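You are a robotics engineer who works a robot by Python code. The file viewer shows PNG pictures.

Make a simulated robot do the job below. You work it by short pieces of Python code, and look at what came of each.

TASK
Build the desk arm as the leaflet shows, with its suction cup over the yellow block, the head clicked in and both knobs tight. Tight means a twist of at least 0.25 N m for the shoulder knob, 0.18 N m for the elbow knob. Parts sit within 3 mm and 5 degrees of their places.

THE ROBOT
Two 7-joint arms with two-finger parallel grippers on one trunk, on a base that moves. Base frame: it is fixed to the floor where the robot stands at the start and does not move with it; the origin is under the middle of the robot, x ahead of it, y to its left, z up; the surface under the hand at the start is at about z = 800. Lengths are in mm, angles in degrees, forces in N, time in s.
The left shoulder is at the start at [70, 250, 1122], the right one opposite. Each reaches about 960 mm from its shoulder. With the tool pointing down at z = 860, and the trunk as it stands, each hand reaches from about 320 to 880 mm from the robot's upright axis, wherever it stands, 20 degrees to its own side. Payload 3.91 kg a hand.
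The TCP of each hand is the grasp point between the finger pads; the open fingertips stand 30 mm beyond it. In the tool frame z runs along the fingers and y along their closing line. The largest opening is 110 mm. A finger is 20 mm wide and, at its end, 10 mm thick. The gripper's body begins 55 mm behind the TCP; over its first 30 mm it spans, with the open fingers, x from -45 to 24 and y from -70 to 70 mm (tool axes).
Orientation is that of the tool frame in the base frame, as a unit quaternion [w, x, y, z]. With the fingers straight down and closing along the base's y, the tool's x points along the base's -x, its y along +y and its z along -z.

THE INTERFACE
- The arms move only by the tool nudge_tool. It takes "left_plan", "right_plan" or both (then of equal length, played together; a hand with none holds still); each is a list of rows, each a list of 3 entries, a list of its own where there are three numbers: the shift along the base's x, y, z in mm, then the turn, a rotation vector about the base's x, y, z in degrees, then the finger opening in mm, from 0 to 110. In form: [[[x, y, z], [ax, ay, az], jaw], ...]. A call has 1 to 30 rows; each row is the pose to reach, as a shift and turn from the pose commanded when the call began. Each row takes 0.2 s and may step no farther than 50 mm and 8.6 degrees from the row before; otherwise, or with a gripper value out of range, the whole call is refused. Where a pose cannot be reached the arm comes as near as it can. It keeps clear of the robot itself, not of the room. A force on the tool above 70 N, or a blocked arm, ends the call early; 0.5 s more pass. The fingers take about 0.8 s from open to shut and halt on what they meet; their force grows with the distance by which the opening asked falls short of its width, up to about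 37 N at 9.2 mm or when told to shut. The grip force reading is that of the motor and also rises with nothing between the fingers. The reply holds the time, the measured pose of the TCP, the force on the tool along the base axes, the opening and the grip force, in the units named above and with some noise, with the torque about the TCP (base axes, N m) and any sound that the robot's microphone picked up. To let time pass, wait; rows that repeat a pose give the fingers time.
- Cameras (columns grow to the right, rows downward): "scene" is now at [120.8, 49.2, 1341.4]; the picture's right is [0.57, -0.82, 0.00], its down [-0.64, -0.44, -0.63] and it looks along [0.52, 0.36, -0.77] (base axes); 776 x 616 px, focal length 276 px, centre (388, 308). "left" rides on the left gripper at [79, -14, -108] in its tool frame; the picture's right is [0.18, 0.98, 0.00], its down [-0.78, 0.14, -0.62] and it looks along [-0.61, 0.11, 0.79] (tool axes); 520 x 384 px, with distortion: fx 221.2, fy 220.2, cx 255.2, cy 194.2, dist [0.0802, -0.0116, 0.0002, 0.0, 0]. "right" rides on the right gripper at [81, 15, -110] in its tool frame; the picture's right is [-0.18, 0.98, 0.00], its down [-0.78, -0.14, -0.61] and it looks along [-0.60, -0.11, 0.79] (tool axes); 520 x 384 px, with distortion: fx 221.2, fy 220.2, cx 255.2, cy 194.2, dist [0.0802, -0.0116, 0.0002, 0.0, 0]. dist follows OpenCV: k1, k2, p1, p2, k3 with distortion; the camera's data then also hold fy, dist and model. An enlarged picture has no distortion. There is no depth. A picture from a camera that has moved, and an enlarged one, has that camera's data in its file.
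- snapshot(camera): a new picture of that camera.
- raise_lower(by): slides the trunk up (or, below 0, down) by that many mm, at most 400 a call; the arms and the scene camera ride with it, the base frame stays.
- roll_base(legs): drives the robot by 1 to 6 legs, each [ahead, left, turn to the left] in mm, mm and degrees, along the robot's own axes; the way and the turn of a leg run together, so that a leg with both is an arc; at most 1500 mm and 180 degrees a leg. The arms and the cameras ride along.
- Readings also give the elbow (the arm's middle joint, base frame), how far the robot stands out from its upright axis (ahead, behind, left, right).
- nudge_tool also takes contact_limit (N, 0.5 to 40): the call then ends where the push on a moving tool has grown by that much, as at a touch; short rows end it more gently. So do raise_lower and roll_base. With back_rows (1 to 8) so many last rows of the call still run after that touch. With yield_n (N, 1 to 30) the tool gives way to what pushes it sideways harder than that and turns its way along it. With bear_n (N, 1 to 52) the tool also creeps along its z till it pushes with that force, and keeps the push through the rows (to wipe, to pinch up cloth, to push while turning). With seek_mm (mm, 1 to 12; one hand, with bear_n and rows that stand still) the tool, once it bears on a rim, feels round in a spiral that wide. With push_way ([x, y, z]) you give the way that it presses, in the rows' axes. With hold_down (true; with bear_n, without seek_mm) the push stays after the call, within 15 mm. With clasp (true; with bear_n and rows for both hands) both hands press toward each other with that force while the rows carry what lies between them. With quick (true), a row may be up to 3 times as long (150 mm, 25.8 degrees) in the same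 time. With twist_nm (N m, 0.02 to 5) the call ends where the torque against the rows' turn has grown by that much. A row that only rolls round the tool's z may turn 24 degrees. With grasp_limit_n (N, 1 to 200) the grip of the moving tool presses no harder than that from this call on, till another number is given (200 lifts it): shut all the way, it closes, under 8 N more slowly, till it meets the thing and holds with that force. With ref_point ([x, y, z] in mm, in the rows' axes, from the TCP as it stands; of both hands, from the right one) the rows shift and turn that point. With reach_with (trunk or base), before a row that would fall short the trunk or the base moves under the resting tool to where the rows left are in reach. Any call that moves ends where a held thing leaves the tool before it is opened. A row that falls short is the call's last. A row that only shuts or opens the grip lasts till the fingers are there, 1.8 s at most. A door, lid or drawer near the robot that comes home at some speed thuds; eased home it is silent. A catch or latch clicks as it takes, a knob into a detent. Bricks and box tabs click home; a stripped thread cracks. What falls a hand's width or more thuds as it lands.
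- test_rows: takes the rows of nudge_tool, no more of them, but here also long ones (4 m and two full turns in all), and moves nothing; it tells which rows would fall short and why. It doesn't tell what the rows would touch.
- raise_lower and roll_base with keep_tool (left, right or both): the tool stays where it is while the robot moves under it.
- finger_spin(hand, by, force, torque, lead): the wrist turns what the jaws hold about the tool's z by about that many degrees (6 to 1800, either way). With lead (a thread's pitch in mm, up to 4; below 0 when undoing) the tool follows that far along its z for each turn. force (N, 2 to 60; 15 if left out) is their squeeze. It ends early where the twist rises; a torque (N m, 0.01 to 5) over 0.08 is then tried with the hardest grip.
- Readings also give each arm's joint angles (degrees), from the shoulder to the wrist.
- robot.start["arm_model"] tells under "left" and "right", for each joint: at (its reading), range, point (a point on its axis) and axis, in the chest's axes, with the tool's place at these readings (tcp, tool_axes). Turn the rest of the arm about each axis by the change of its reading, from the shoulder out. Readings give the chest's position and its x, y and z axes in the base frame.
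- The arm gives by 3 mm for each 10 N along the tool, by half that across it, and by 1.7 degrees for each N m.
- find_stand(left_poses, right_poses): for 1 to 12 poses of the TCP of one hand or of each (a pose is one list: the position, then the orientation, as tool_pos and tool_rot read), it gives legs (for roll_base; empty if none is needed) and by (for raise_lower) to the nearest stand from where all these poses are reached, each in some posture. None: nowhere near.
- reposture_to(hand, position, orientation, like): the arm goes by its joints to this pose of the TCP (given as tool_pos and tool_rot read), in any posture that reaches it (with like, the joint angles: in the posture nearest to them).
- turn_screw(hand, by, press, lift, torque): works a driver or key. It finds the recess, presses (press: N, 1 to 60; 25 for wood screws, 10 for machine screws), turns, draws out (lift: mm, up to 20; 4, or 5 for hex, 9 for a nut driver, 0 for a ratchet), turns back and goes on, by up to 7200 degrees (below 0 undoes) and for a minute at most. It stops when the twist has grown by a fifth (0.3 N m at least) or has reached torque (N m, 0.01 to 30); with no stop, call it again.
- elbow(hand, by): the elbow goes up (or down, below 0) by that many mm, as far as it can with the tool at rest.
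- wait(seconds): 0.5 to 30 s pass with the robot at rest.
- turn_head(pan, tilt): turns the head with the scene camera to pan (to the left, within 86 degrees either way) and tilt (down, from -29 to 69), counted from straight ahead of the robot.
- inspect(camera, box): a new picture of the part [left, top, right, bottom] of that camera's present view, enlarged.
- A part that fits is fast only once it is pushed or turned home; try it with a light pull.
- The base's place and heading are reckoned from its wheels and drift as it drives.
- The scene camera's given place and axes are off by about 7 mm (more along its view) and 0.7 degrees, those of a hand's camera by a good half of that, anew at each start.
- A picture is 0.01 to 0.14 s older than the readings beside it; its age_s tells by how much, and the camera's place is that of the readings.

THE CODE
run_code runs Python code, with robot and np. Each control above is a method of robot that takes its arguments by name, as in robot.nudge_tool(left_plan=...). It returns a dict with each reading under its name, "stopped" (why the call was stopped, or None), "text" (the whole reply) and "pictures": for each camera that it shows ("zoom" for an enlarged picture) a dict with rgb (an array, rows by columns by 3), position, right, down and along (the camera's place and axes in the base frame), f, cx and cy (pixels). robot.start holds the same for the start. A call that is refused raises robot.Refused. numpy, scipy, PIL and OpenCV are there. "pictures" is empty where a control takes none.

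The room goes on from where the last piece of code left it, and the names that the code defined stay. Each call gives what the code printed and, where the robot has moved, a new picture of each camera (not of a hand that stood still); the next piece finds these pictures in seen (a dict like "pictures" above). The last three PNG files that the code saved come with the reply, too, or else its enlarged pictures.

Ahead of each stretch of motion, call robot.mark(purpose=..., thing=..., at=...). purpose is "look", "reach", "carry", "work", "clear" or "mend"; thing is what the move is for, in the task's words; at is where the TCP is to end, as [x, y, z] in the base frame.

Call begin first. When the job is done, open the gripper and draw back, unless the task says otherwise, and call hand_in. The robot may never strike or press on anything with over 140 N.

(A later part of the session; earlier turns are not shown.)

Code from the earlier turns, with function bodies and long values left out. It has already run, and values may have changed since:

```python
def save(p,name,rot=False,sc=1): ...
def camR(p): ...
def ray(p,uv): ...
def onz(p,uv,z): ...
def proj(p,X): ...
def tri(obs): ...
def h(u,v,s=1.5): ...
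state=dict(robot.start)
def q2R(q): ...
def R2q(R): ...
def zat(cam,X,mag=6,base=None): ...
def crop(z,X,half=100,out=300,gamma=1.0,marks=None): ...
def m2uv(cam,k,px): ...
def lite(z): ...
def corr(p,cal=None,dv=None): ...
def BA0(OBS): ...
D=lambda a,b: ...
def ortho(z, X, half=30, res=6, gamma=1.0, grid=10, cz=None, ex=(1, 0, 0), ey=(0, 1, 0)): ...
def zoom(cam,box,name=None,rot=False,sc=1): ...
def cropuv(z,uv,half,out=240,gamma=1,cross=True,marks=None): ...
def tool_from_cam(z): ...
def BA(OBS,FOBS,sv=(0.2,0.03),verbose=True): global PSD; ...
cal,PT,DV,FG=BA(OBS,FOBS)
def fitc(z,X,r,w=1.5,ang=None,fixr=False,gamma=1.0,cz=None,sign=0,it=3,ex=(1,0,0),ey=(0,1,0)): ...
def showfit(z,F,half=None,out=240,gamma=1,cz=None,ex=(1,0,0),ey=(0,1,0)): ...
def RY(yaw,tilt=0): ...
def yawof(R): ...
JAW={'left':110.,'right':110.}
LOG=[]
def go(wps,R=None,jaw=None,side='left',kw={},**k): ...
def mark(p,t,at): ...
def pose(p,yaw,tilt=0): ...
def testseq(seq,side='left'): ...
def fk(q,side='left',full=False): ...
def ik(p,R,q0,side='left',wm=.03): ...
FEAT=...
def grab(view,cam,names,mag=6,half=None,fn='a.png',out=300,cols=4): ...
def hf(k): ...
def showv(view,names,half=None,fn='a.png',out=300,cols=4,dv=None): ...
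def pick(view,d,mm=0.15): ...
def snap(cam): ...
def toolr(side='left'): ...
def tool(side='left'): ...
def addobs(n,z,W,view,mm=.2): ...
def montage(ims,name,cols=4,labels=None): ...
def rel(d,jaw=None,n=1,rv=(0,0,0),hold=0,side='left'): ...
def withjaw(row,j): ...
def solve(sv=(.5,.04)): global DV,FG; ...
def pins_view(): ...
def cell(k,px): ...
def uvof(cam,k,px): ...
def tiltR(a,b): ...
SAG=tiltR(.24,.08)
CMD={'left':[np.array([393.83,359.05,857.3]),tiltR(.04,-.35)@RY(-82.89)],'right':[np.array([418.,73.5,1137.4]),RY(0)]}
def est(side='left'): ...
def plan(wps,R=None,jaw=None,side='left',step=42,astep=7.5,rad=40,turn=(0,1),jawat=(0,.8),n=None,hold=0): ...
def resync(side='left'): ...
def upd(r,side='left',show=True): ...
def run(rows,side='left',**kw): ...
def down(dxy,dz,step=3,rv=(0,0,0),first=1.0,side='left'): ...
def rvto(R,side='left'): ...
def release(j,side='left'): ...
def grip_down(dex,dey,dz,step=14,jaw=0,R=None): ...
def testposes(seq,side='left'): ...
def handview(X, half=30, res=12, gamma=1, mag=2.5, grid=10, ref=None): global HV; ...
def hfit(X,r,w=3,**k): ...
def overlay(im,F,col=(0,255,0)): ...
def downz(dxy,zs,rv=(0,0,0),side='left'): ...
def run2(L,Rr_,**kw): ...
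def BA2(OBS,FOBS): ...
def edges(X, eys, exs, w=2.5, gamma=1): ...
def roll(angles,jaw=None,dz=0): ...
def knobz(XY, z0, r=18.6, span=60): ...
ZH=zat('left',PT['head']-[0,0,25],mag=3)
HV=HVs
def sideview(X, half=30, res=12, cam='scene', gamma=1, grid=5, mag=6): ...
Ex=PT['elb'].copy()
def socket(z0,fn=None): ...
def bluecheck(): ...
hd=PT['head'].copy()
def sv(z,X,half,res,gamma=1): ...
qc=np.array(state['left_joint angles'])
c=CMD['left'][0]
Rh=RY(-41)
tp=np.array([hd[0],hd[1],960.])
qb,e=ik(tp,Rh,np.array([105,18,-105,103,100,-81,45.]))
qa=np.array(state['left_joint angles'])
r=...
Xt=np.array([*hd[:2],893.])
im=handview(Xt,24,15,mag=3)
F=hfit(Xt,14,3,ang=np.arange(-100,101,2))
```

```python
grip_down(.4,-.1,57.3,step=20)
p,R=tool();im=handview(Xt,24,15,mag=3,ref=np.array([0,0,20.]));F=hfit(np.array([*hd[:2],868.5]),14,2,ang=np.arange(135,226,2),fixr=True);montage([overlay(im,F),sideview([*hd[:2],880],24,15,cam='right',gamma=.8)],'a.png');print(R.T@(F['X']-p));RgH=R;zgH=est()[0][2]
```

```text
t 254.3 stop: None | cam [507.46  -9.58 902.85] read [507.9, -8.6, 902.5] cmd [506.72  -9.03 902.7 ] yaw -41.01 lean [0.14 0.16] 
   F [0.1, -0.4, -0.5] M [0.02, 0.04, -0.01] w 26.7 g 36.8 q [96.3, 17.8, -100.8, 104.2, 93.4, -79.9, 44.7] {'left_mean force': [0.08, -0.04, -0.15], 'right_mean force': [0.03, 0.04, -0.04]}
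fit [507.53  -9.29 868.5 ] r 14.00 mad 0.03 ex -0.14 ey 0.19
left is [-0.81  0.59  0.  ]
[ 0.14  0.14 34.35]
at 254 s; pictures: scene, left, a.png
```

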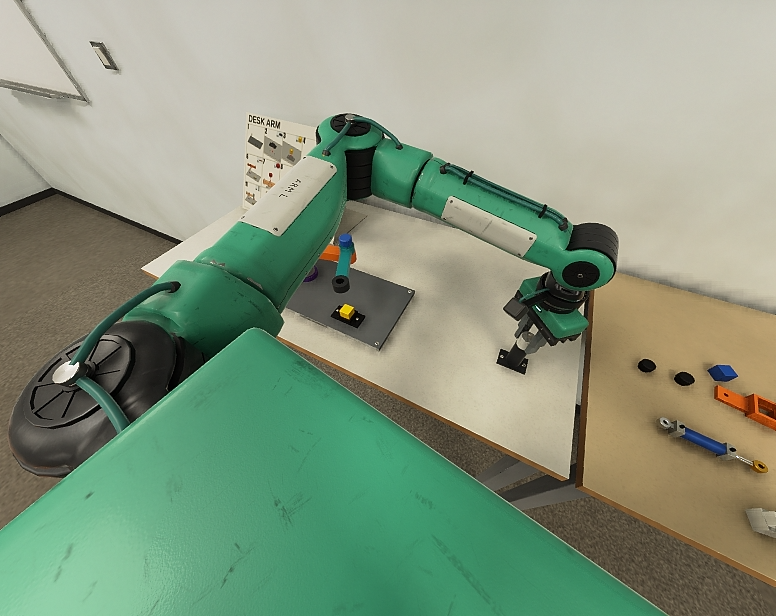

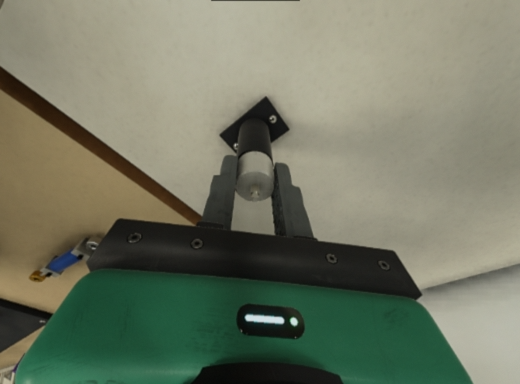

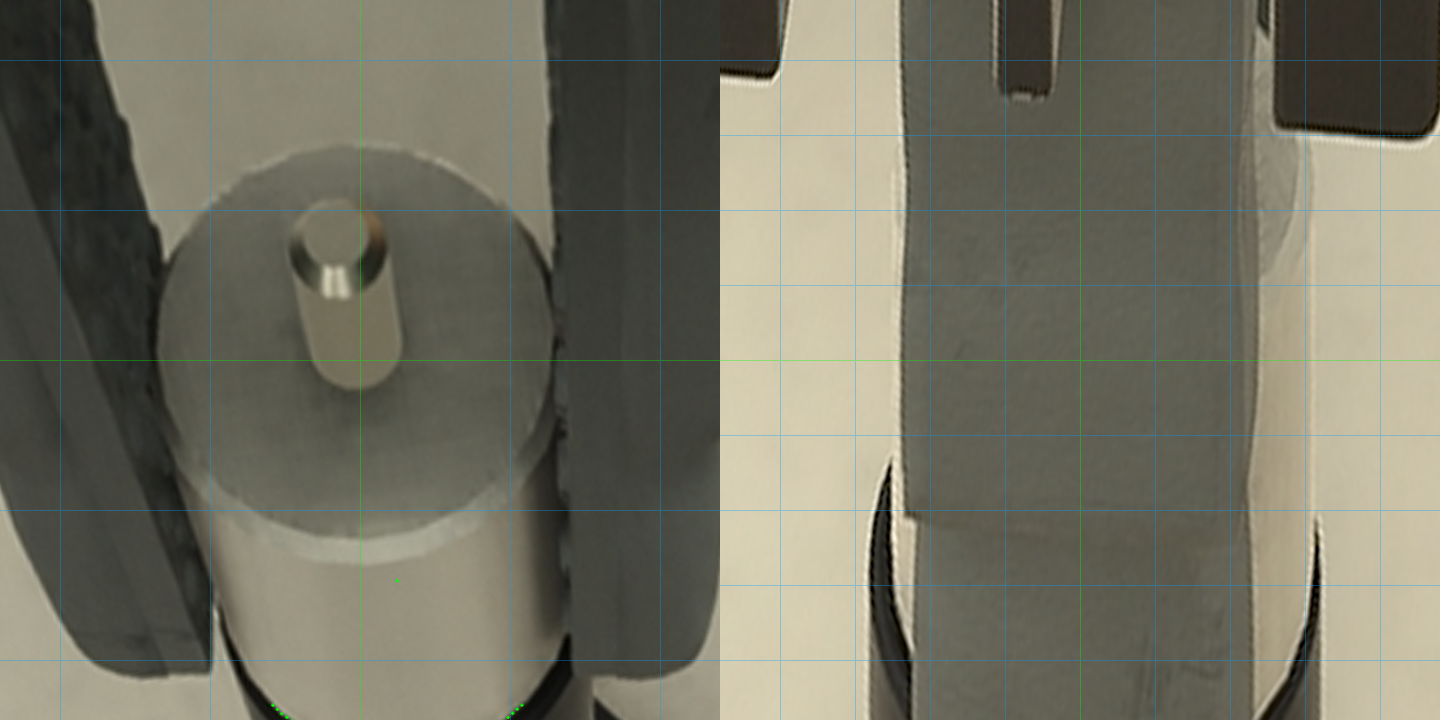

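```python
solve((.9,.04));sk=PT['sock'].copy();Bx=((PT['pin1']+PT['pin2'])/2)[:2];print(sk,Bx)
c=CMD['left'][0];tp=np.array([sk[0],sk[1],1040.])
rows=plan([[c[0],c[1],1058],[tp[0],tp[1],1058],tp],Rh,rad=[65,15],step=32,hold=1)
t=robot.test_rows(left_plan=rows)['text'];print(t,len(rows))
if t.startswith('every'):
    mark('carry','suction head into the socket',[sk[0],sk[1],968.7])
    run(rows)
    p,R=tool()
    im=handview(sk,28,14,mag=3,ref=np.array([0,0,90.]),grid=5,gamma=.6);F=hfit(sk,17.7,3,ang=np.arange(150,300,2),fixr=True,gamma=.5);im=overlay(im,F)
    montage([im,sideview([*sk[:2],965],49,8,gamma=.7)],'a.png');save(zat('scene',[*sk[:2],965]),'b.png')
```

```text
rms obs 0.33949380066624074 fing 0.4375810809550779 fg [ 9.7   0.6  30.46]
scene [-0.22  3.93 -5.33  0.21 -0.35  0.45] +- [0.84 0.92 1.1  0.06 0.06 0.06]
left [  0.27  -3.41 -11.91   0.01  -0.01   0.37] +- [0.24 0.53 0.77 0.05 0.05 0.06]
right [ 0.33 -2.75 -3.51 -0.11  0.2  -0.07] +- [0.3  0.57 0.87 0.07 0.07 0.06]
worst [('red', 'left7', np.float64(1.8)), ('red', 'left5', np.float64(1.4)), ('s_fl', 'left5', np.float64(1.2)), ('nh2', 'scene3', np.float64(1.0)), ('red', 'left1', np.float64(1.0))]
[393.8  360.27 934.57] [394.02 359.53]
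every row is in reach 24
t 259.8 stop: None | cam [ 393.94  359.62 1039.65] read [394.1, 360.4, 1040.8] cmd [ 393.8   360.27 1040.  ] yaw -40.92 lean [ 0.04 -0.01] 
   F [0.0, -0.8, 0.0] M [0.03, -0.01, 0.01] w 26.7 g 37.1 q [110.1, 79.1, -91.0, 131.1, 105.1, -101.4, 12.5] {}
fit [393.7  358.73 934.57] r 17.70 mad 0.14 ex 0.34 ey -0.85
left is [-0.75  0.66  0.  ]
at 260 s; pictures: scene, left, a.png, b.png
```

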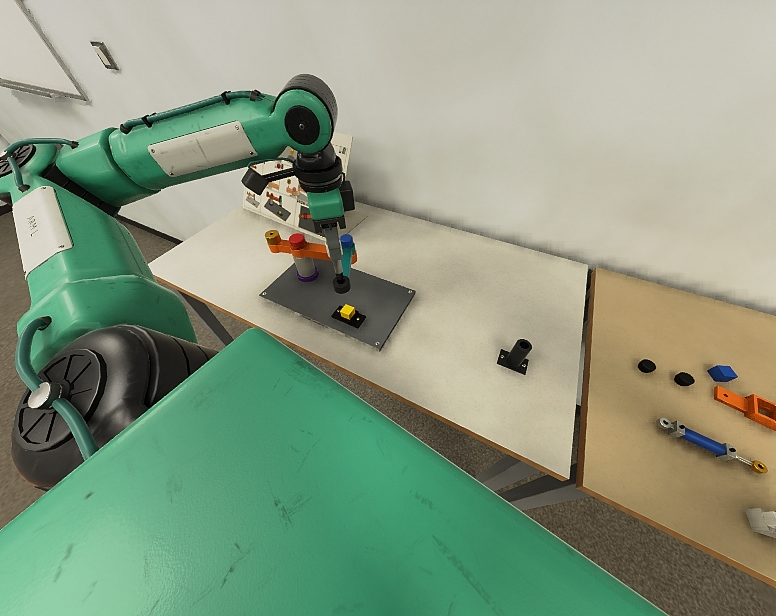

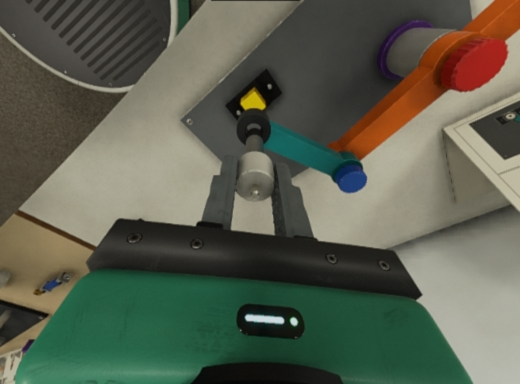

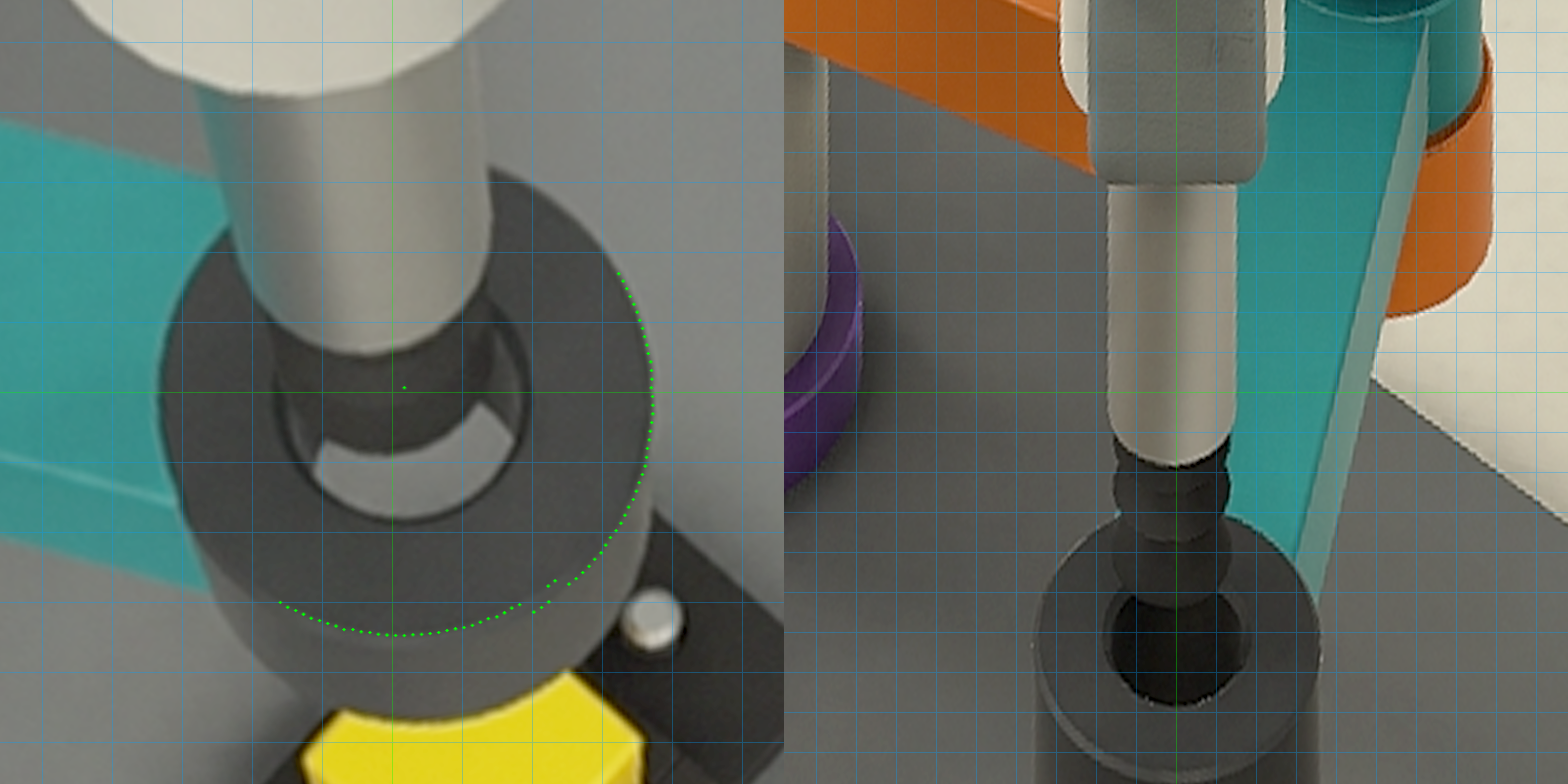

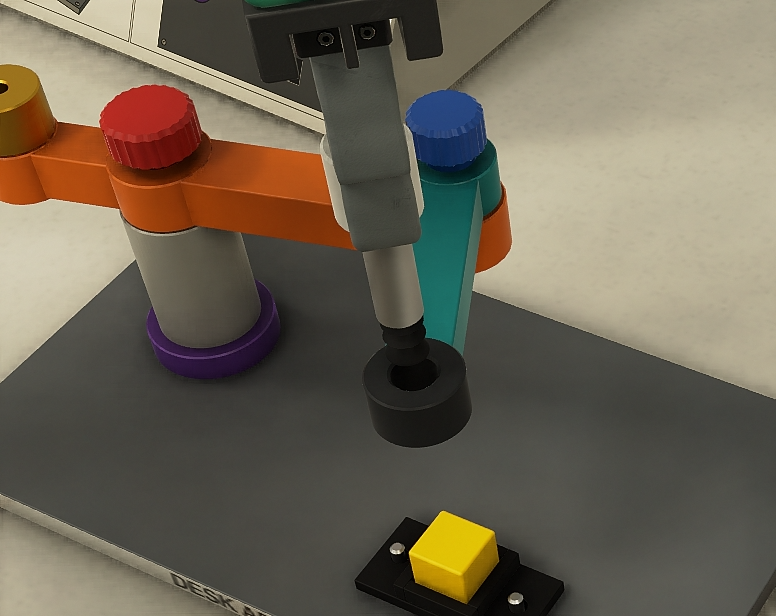

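```python
d=HV['ex']*.6+HV['ey']*-.75
r=run(downz(d,[2.5,6,8,8]))
def headcheck(zc=945):
    im=handview(sk,24,16,mag=4,ref=np.array([0,0,90.]),grid=4,gamma=.6)
    montage([im,sideview([*sk[:2],zc],24,16,gamma=.6,grid=4)],'a.png')
headcheck()
```

```text
t 260.7 stop: None | cam [ 393.26  358.73 1032.06] read [393.4, 359.4, 1032.9] cmd [ 393.76  359.31 1032.  ] yaw -40.81 lean [ 0.12 -0.02] 
   F [0.5, 0.0, 0.8] M [0.0, -0.02, -0.03] w 26.7 g 37.2 q [109.2, 79.3, -91.4, 131.5, 104.2, -100.4, 12.6] {}
left is [-0.75  0.66  0.  ]
at 261 s; pictures: scene, left, a.png
```

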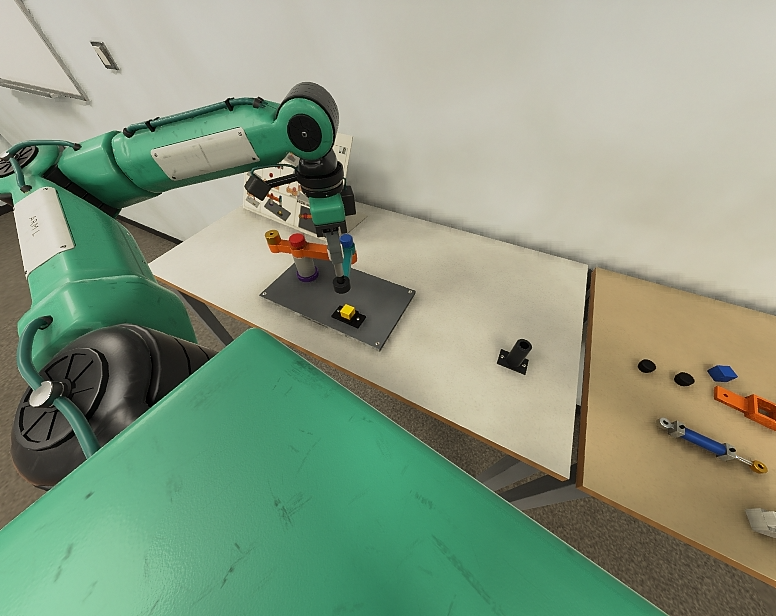

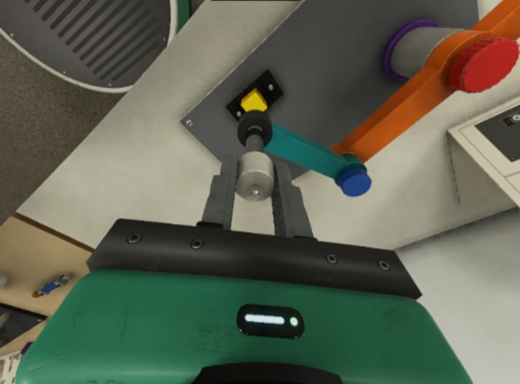

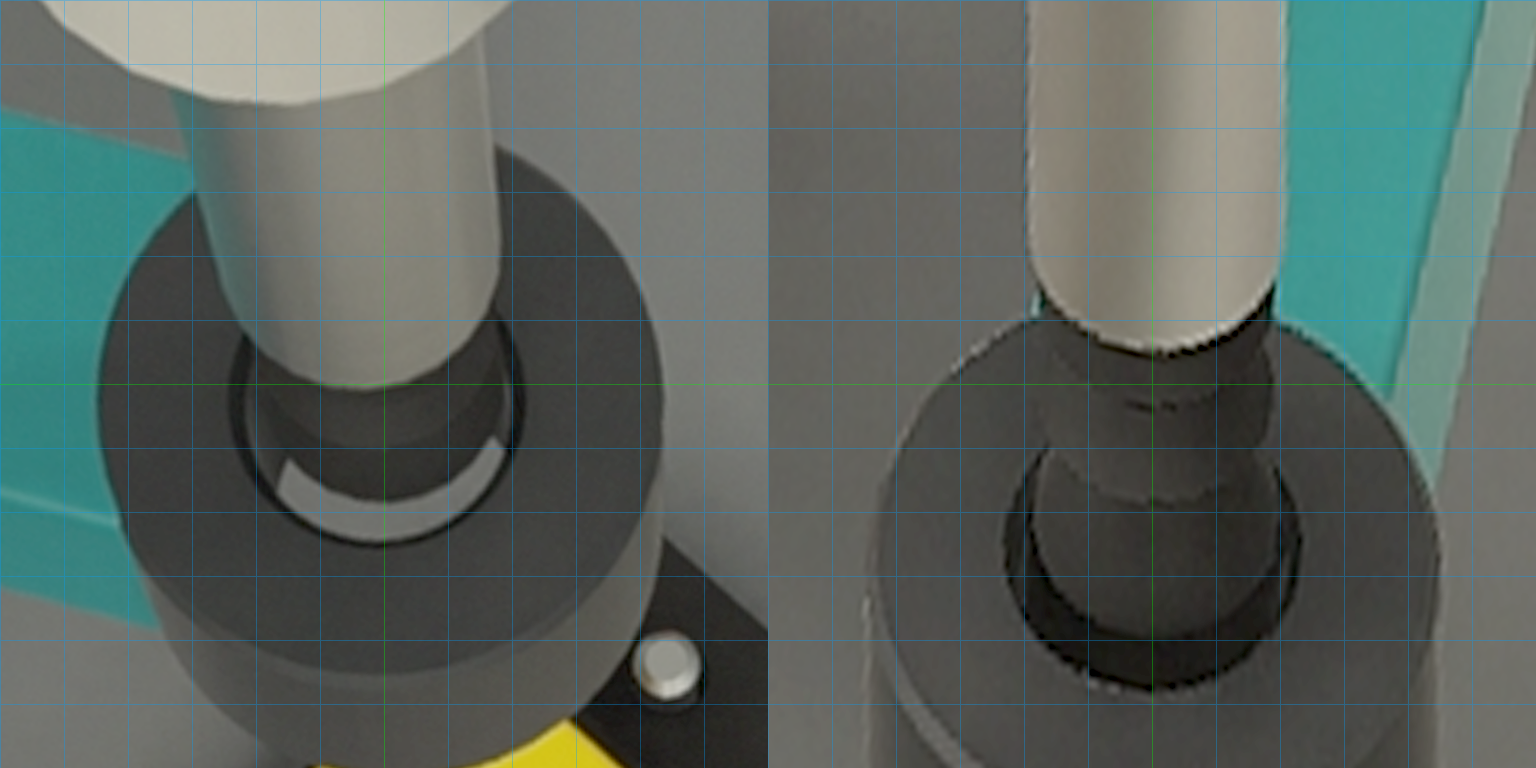

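```python
d=HV['ex']*-.2+HV['ey']*.2
r=run(downz(d,[2,4,6,9,13,16,19,22,26,31,36,41,46,50,53,55.5,58,60,62,64,65.5]),contact_limit=6);print([l for l in r['text'].split('\n') if 'sound' in l or 'hear' in l or 'click' in l])
headcheck(935)
```

```text
t 265.3 stop: None | cam [393.9  359.98 969.06] read [393.2, 359.2, 968.3] cmd [393.74 359.59 966.5 ] yaw -40.82 lean [0.14 0.01] 
   F [-0.7, 2.0, 5.1] M [0.01, 0.02, -0.02] w 26.7 g 36.9 q [101.6, 80.8, -95.0, 133.6, 95.6, -93.2, 11.9] {'heard': 'snap'}
['heard: snap']
left is [-0.75  0.66  0.  ]
at 265 s; pictures: scene, left, a.png
```

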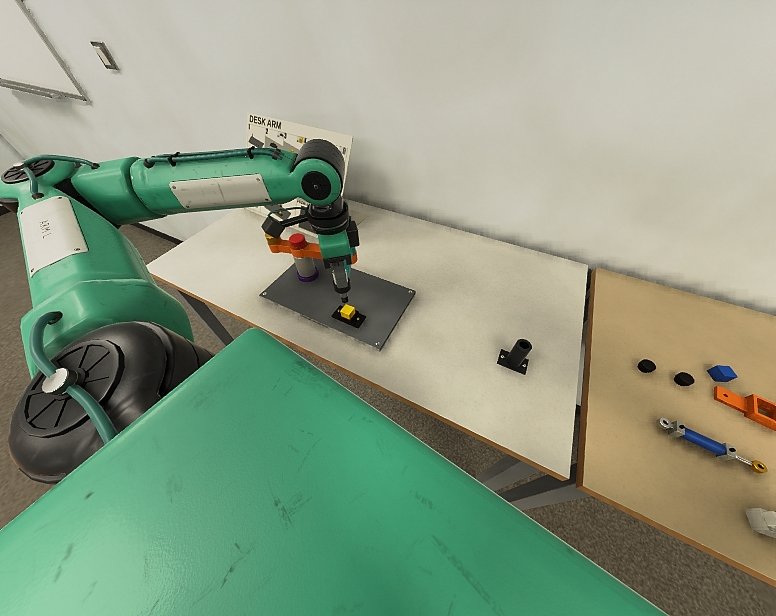

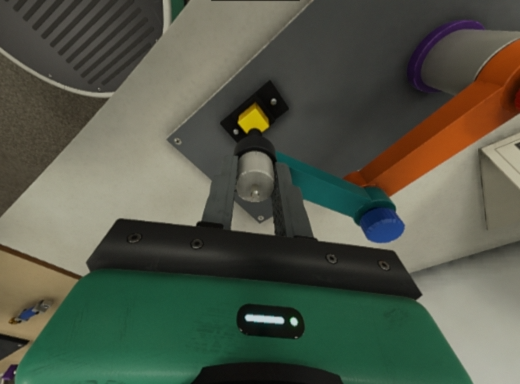

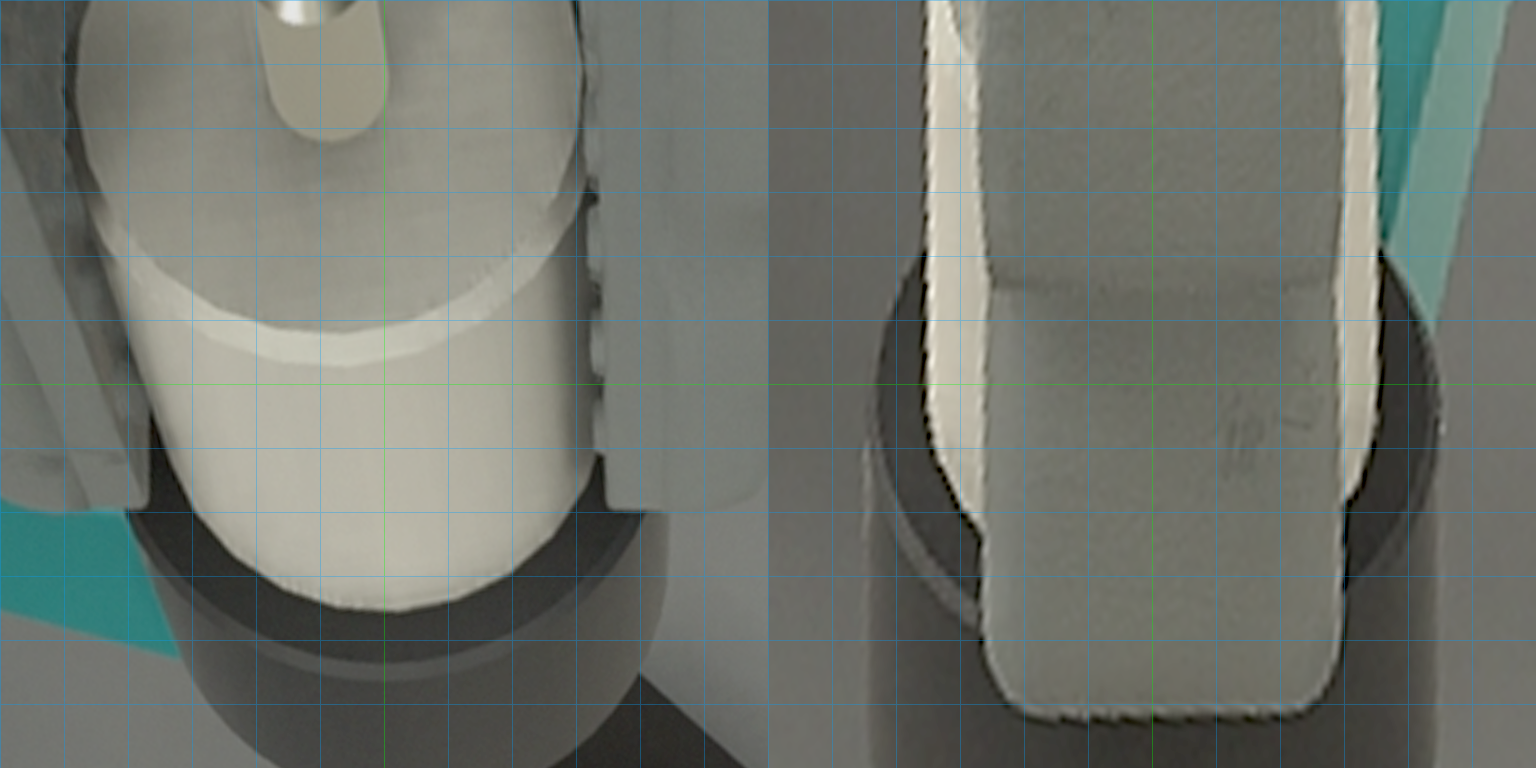

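```python
mark('work','suction head, light pull to check the click',[sk[0],sk[1],970])
r=run(rel([0,0,3.3],n=3,hold=2));print([l for l in r['text'].split('\n') if 'heard' in l or 'mean' in l])
headcheck(935)
```

```text
t 266.4 stop: None | cam [393.91 360.01 969.13] read [393.3, 359.3, 968.4] cmd [393.74 359.59 969.8 ] yaw -40.82 lean [ 0.09 -0.02] 
   F [-1.4, 0.4, -2.9] M [0.01, -0.03, -0.01] w 26.7 g 36.8 q [101.6, 80.9, -94.9, 133.7, 95.7, -93.3, 12.0] {'left_mean force': [-1.0, 0.82, -3.15], 'right_mean force': [-0.47, -0.31, -0.28]}
['left_mean force: [-1.0, 0.82, -3.15]', 'right_mean force: [-0.47, -0.31, -0.28]']
left is [-0.75  0.66  0.  ]
at 266 s; pictures: scene, a.png
```

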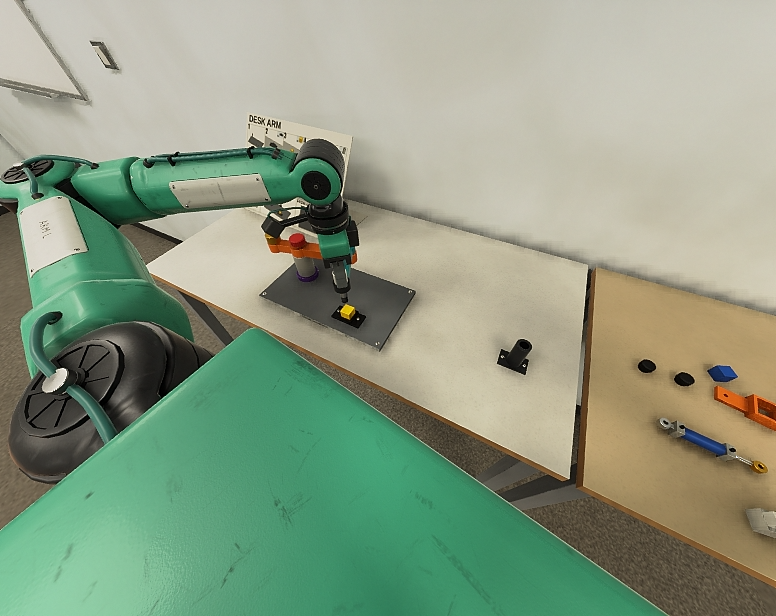

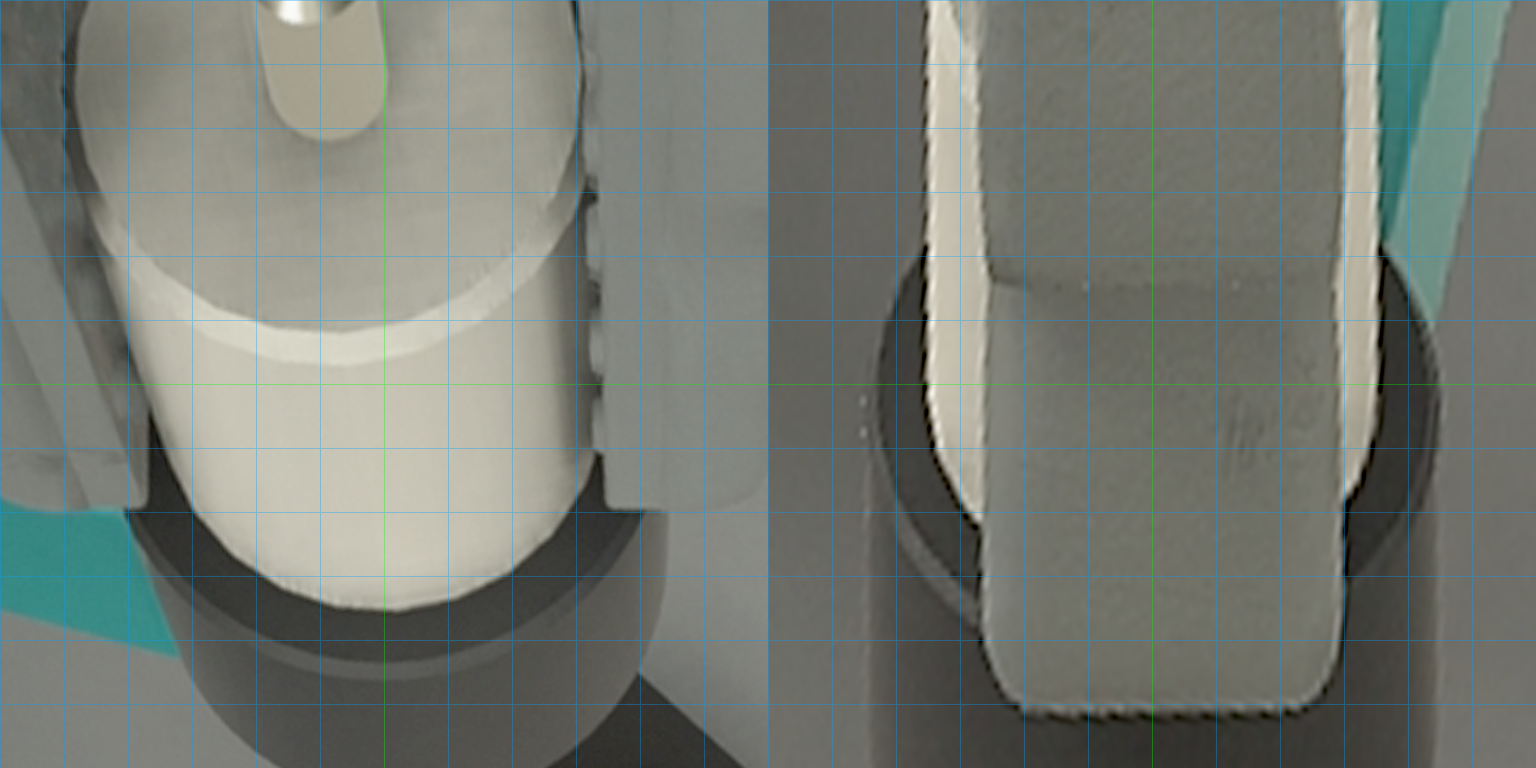

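```python
c=CMD['left'][0]
mark('clear','suction head',[c[0],c[1],1110])
run([[[0,0,-1.],[0,0,0],0.],[[0,0,-1.],[0,0,0],48.]])
go([[c[0],c[1],1110]],None,80,step=32,jawat=(.3,1))
print([l.get('heard') for l in LOG if l.get('heard')])
save(zat('scene',[430,470,880],mag=4),'a.png',sc=1.5)
save(zat('left',[430,440,880],mag=1.6),'b.png',rot=True,sc=2)
montage([sideview([*Bx,900],80,5,gamma=.7,grid=10),sideview([*Bx,900],80,5,cam='left',gamma=.7,grid=10,mag=3)],'c.png')
```

```text
t 267.1 stop: None | cam [393.53 358.7  968.85] read [394.2, 358.5, 968.9] cmd [393.74 359.59 968.8 ] yaw -40.80 lean [ 0.1  -0.04] 
   F [0.4, -1.1, -0.2] M [0.0, 0.0, -0.02] w 47.6 g 0.2 q [101.6, 80.8, -94.8, 133.8, 95.7, -93.3, 12.1] {}
t 268.9 stop: None | cam [ 392.63  360.31 1110.95] read [394.0, 360.2, 1110.4] cmd [ 393.74  359.59 1110.  ] yaw -40.92 lean [0.14 0.3 ] 
   F [0.5, 0.0, 0.6] M [0.07, -0.01, 0.01] w 79.9 g 0.0 q [115.7, 75.8, -85.7, 126.6, 112.9, -109.2, 14.0] {}
['snap']
left is [-0.75  0.66  0.  ]
left is [0.51 0.86 0.  ]
at 269 s; pictures: scene, left, a.png, b.png, c.png
```

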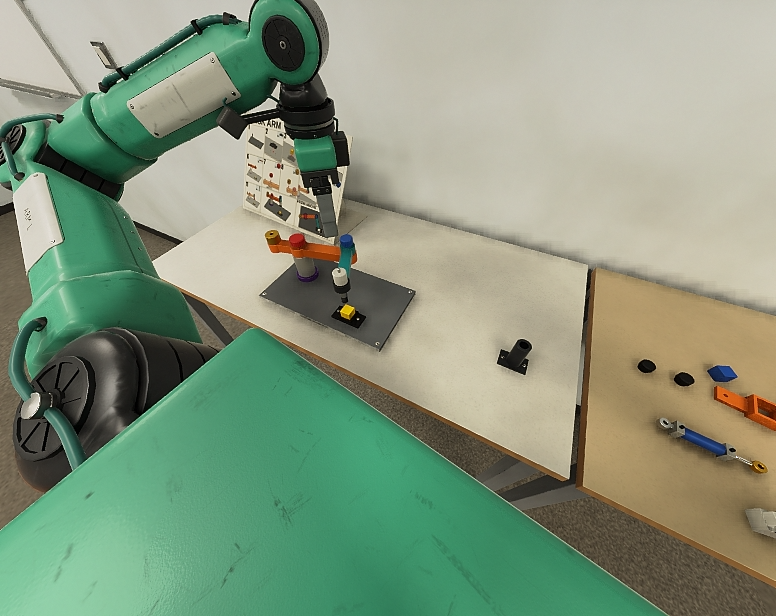

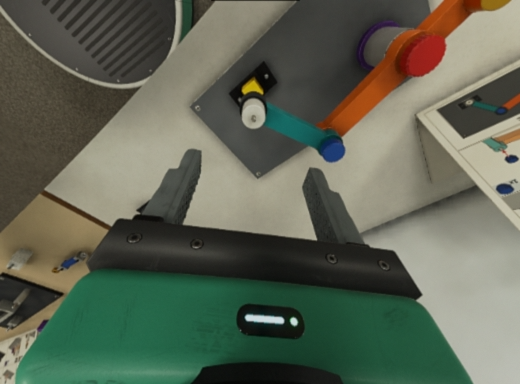

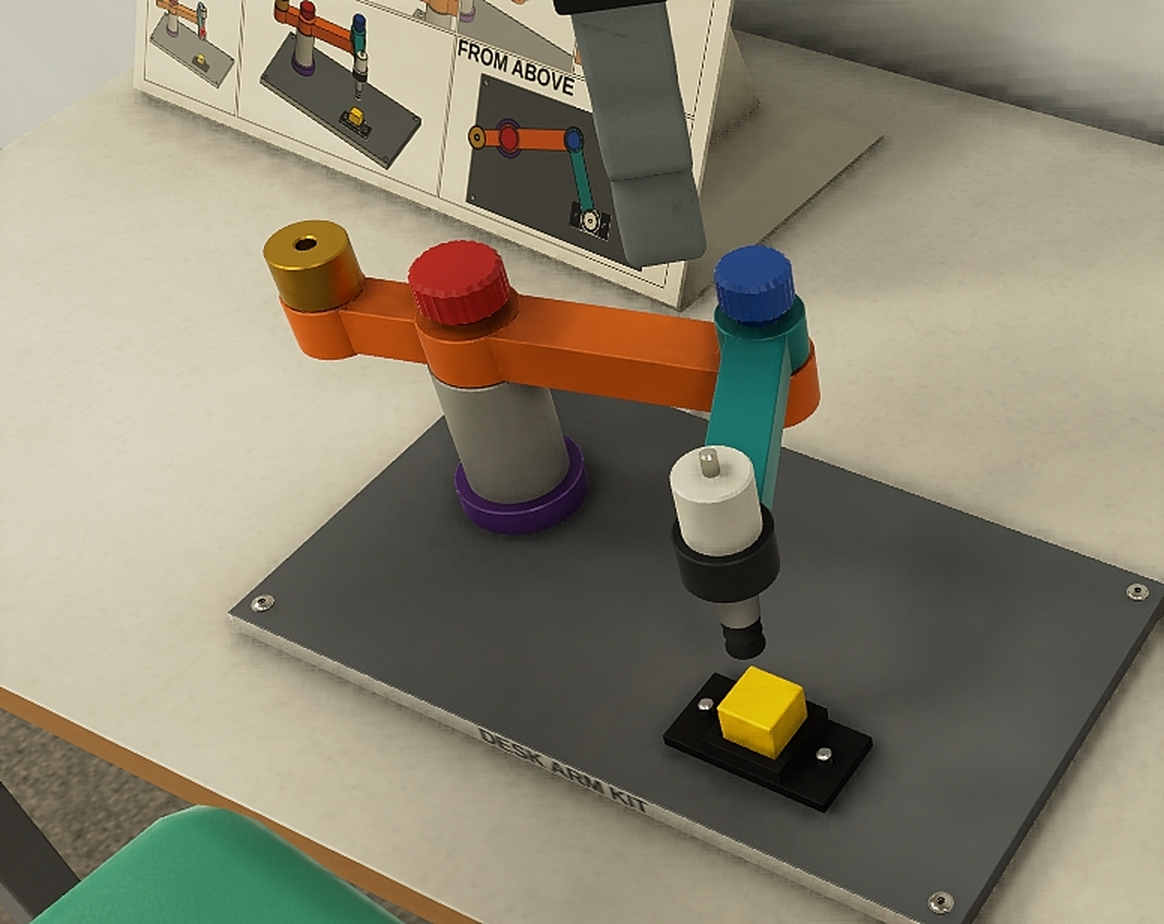

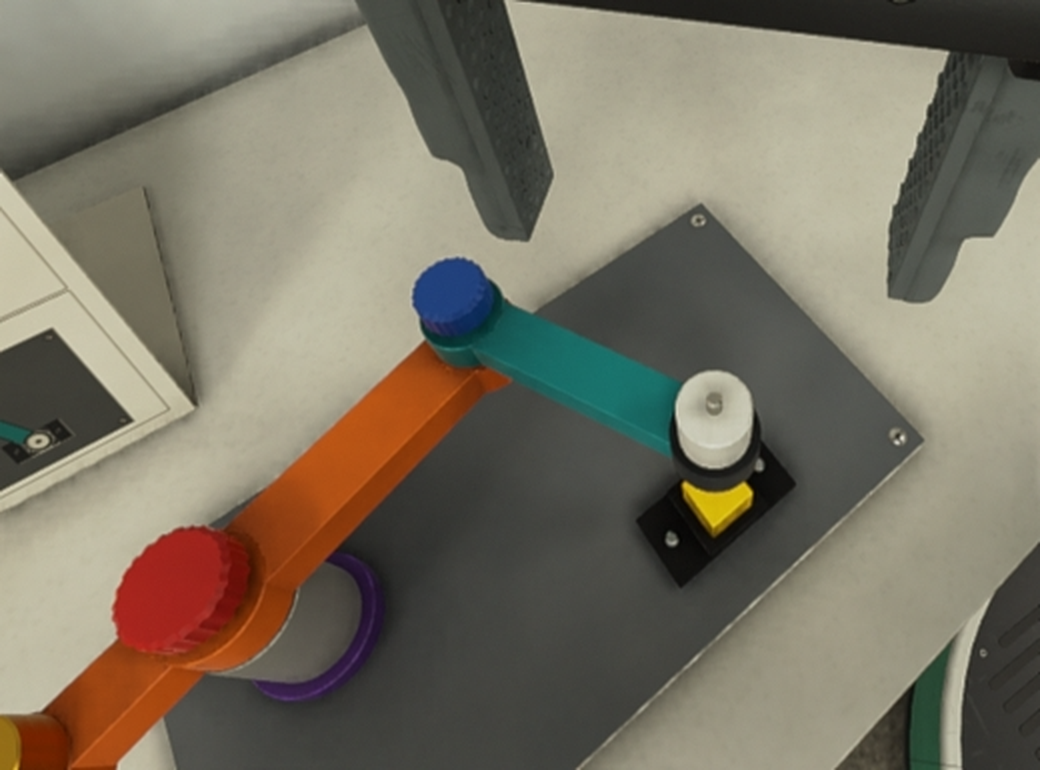

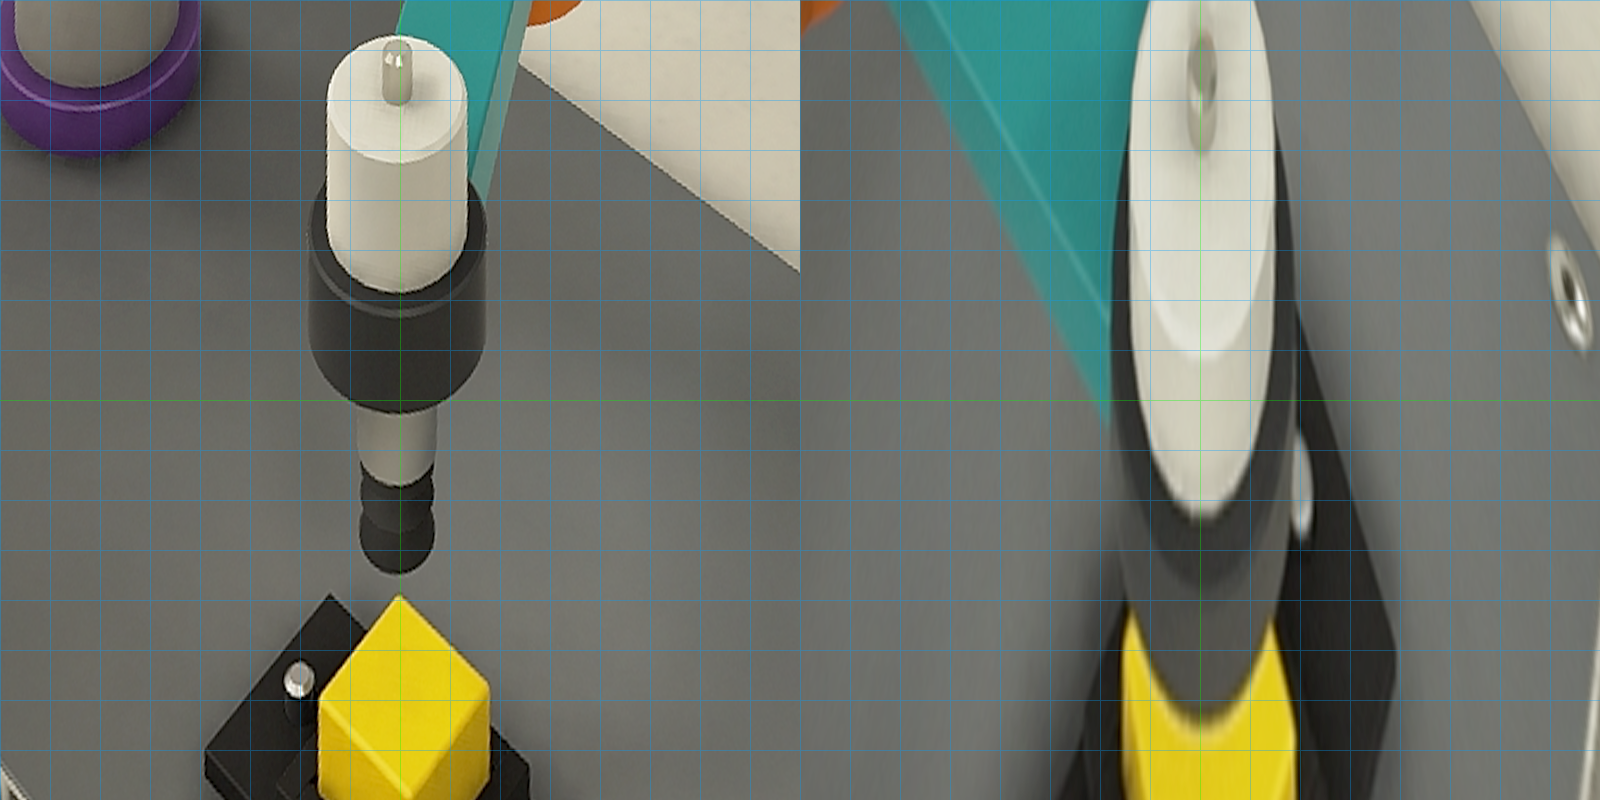

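Request:
hand_in()

```text
Handed in.
```

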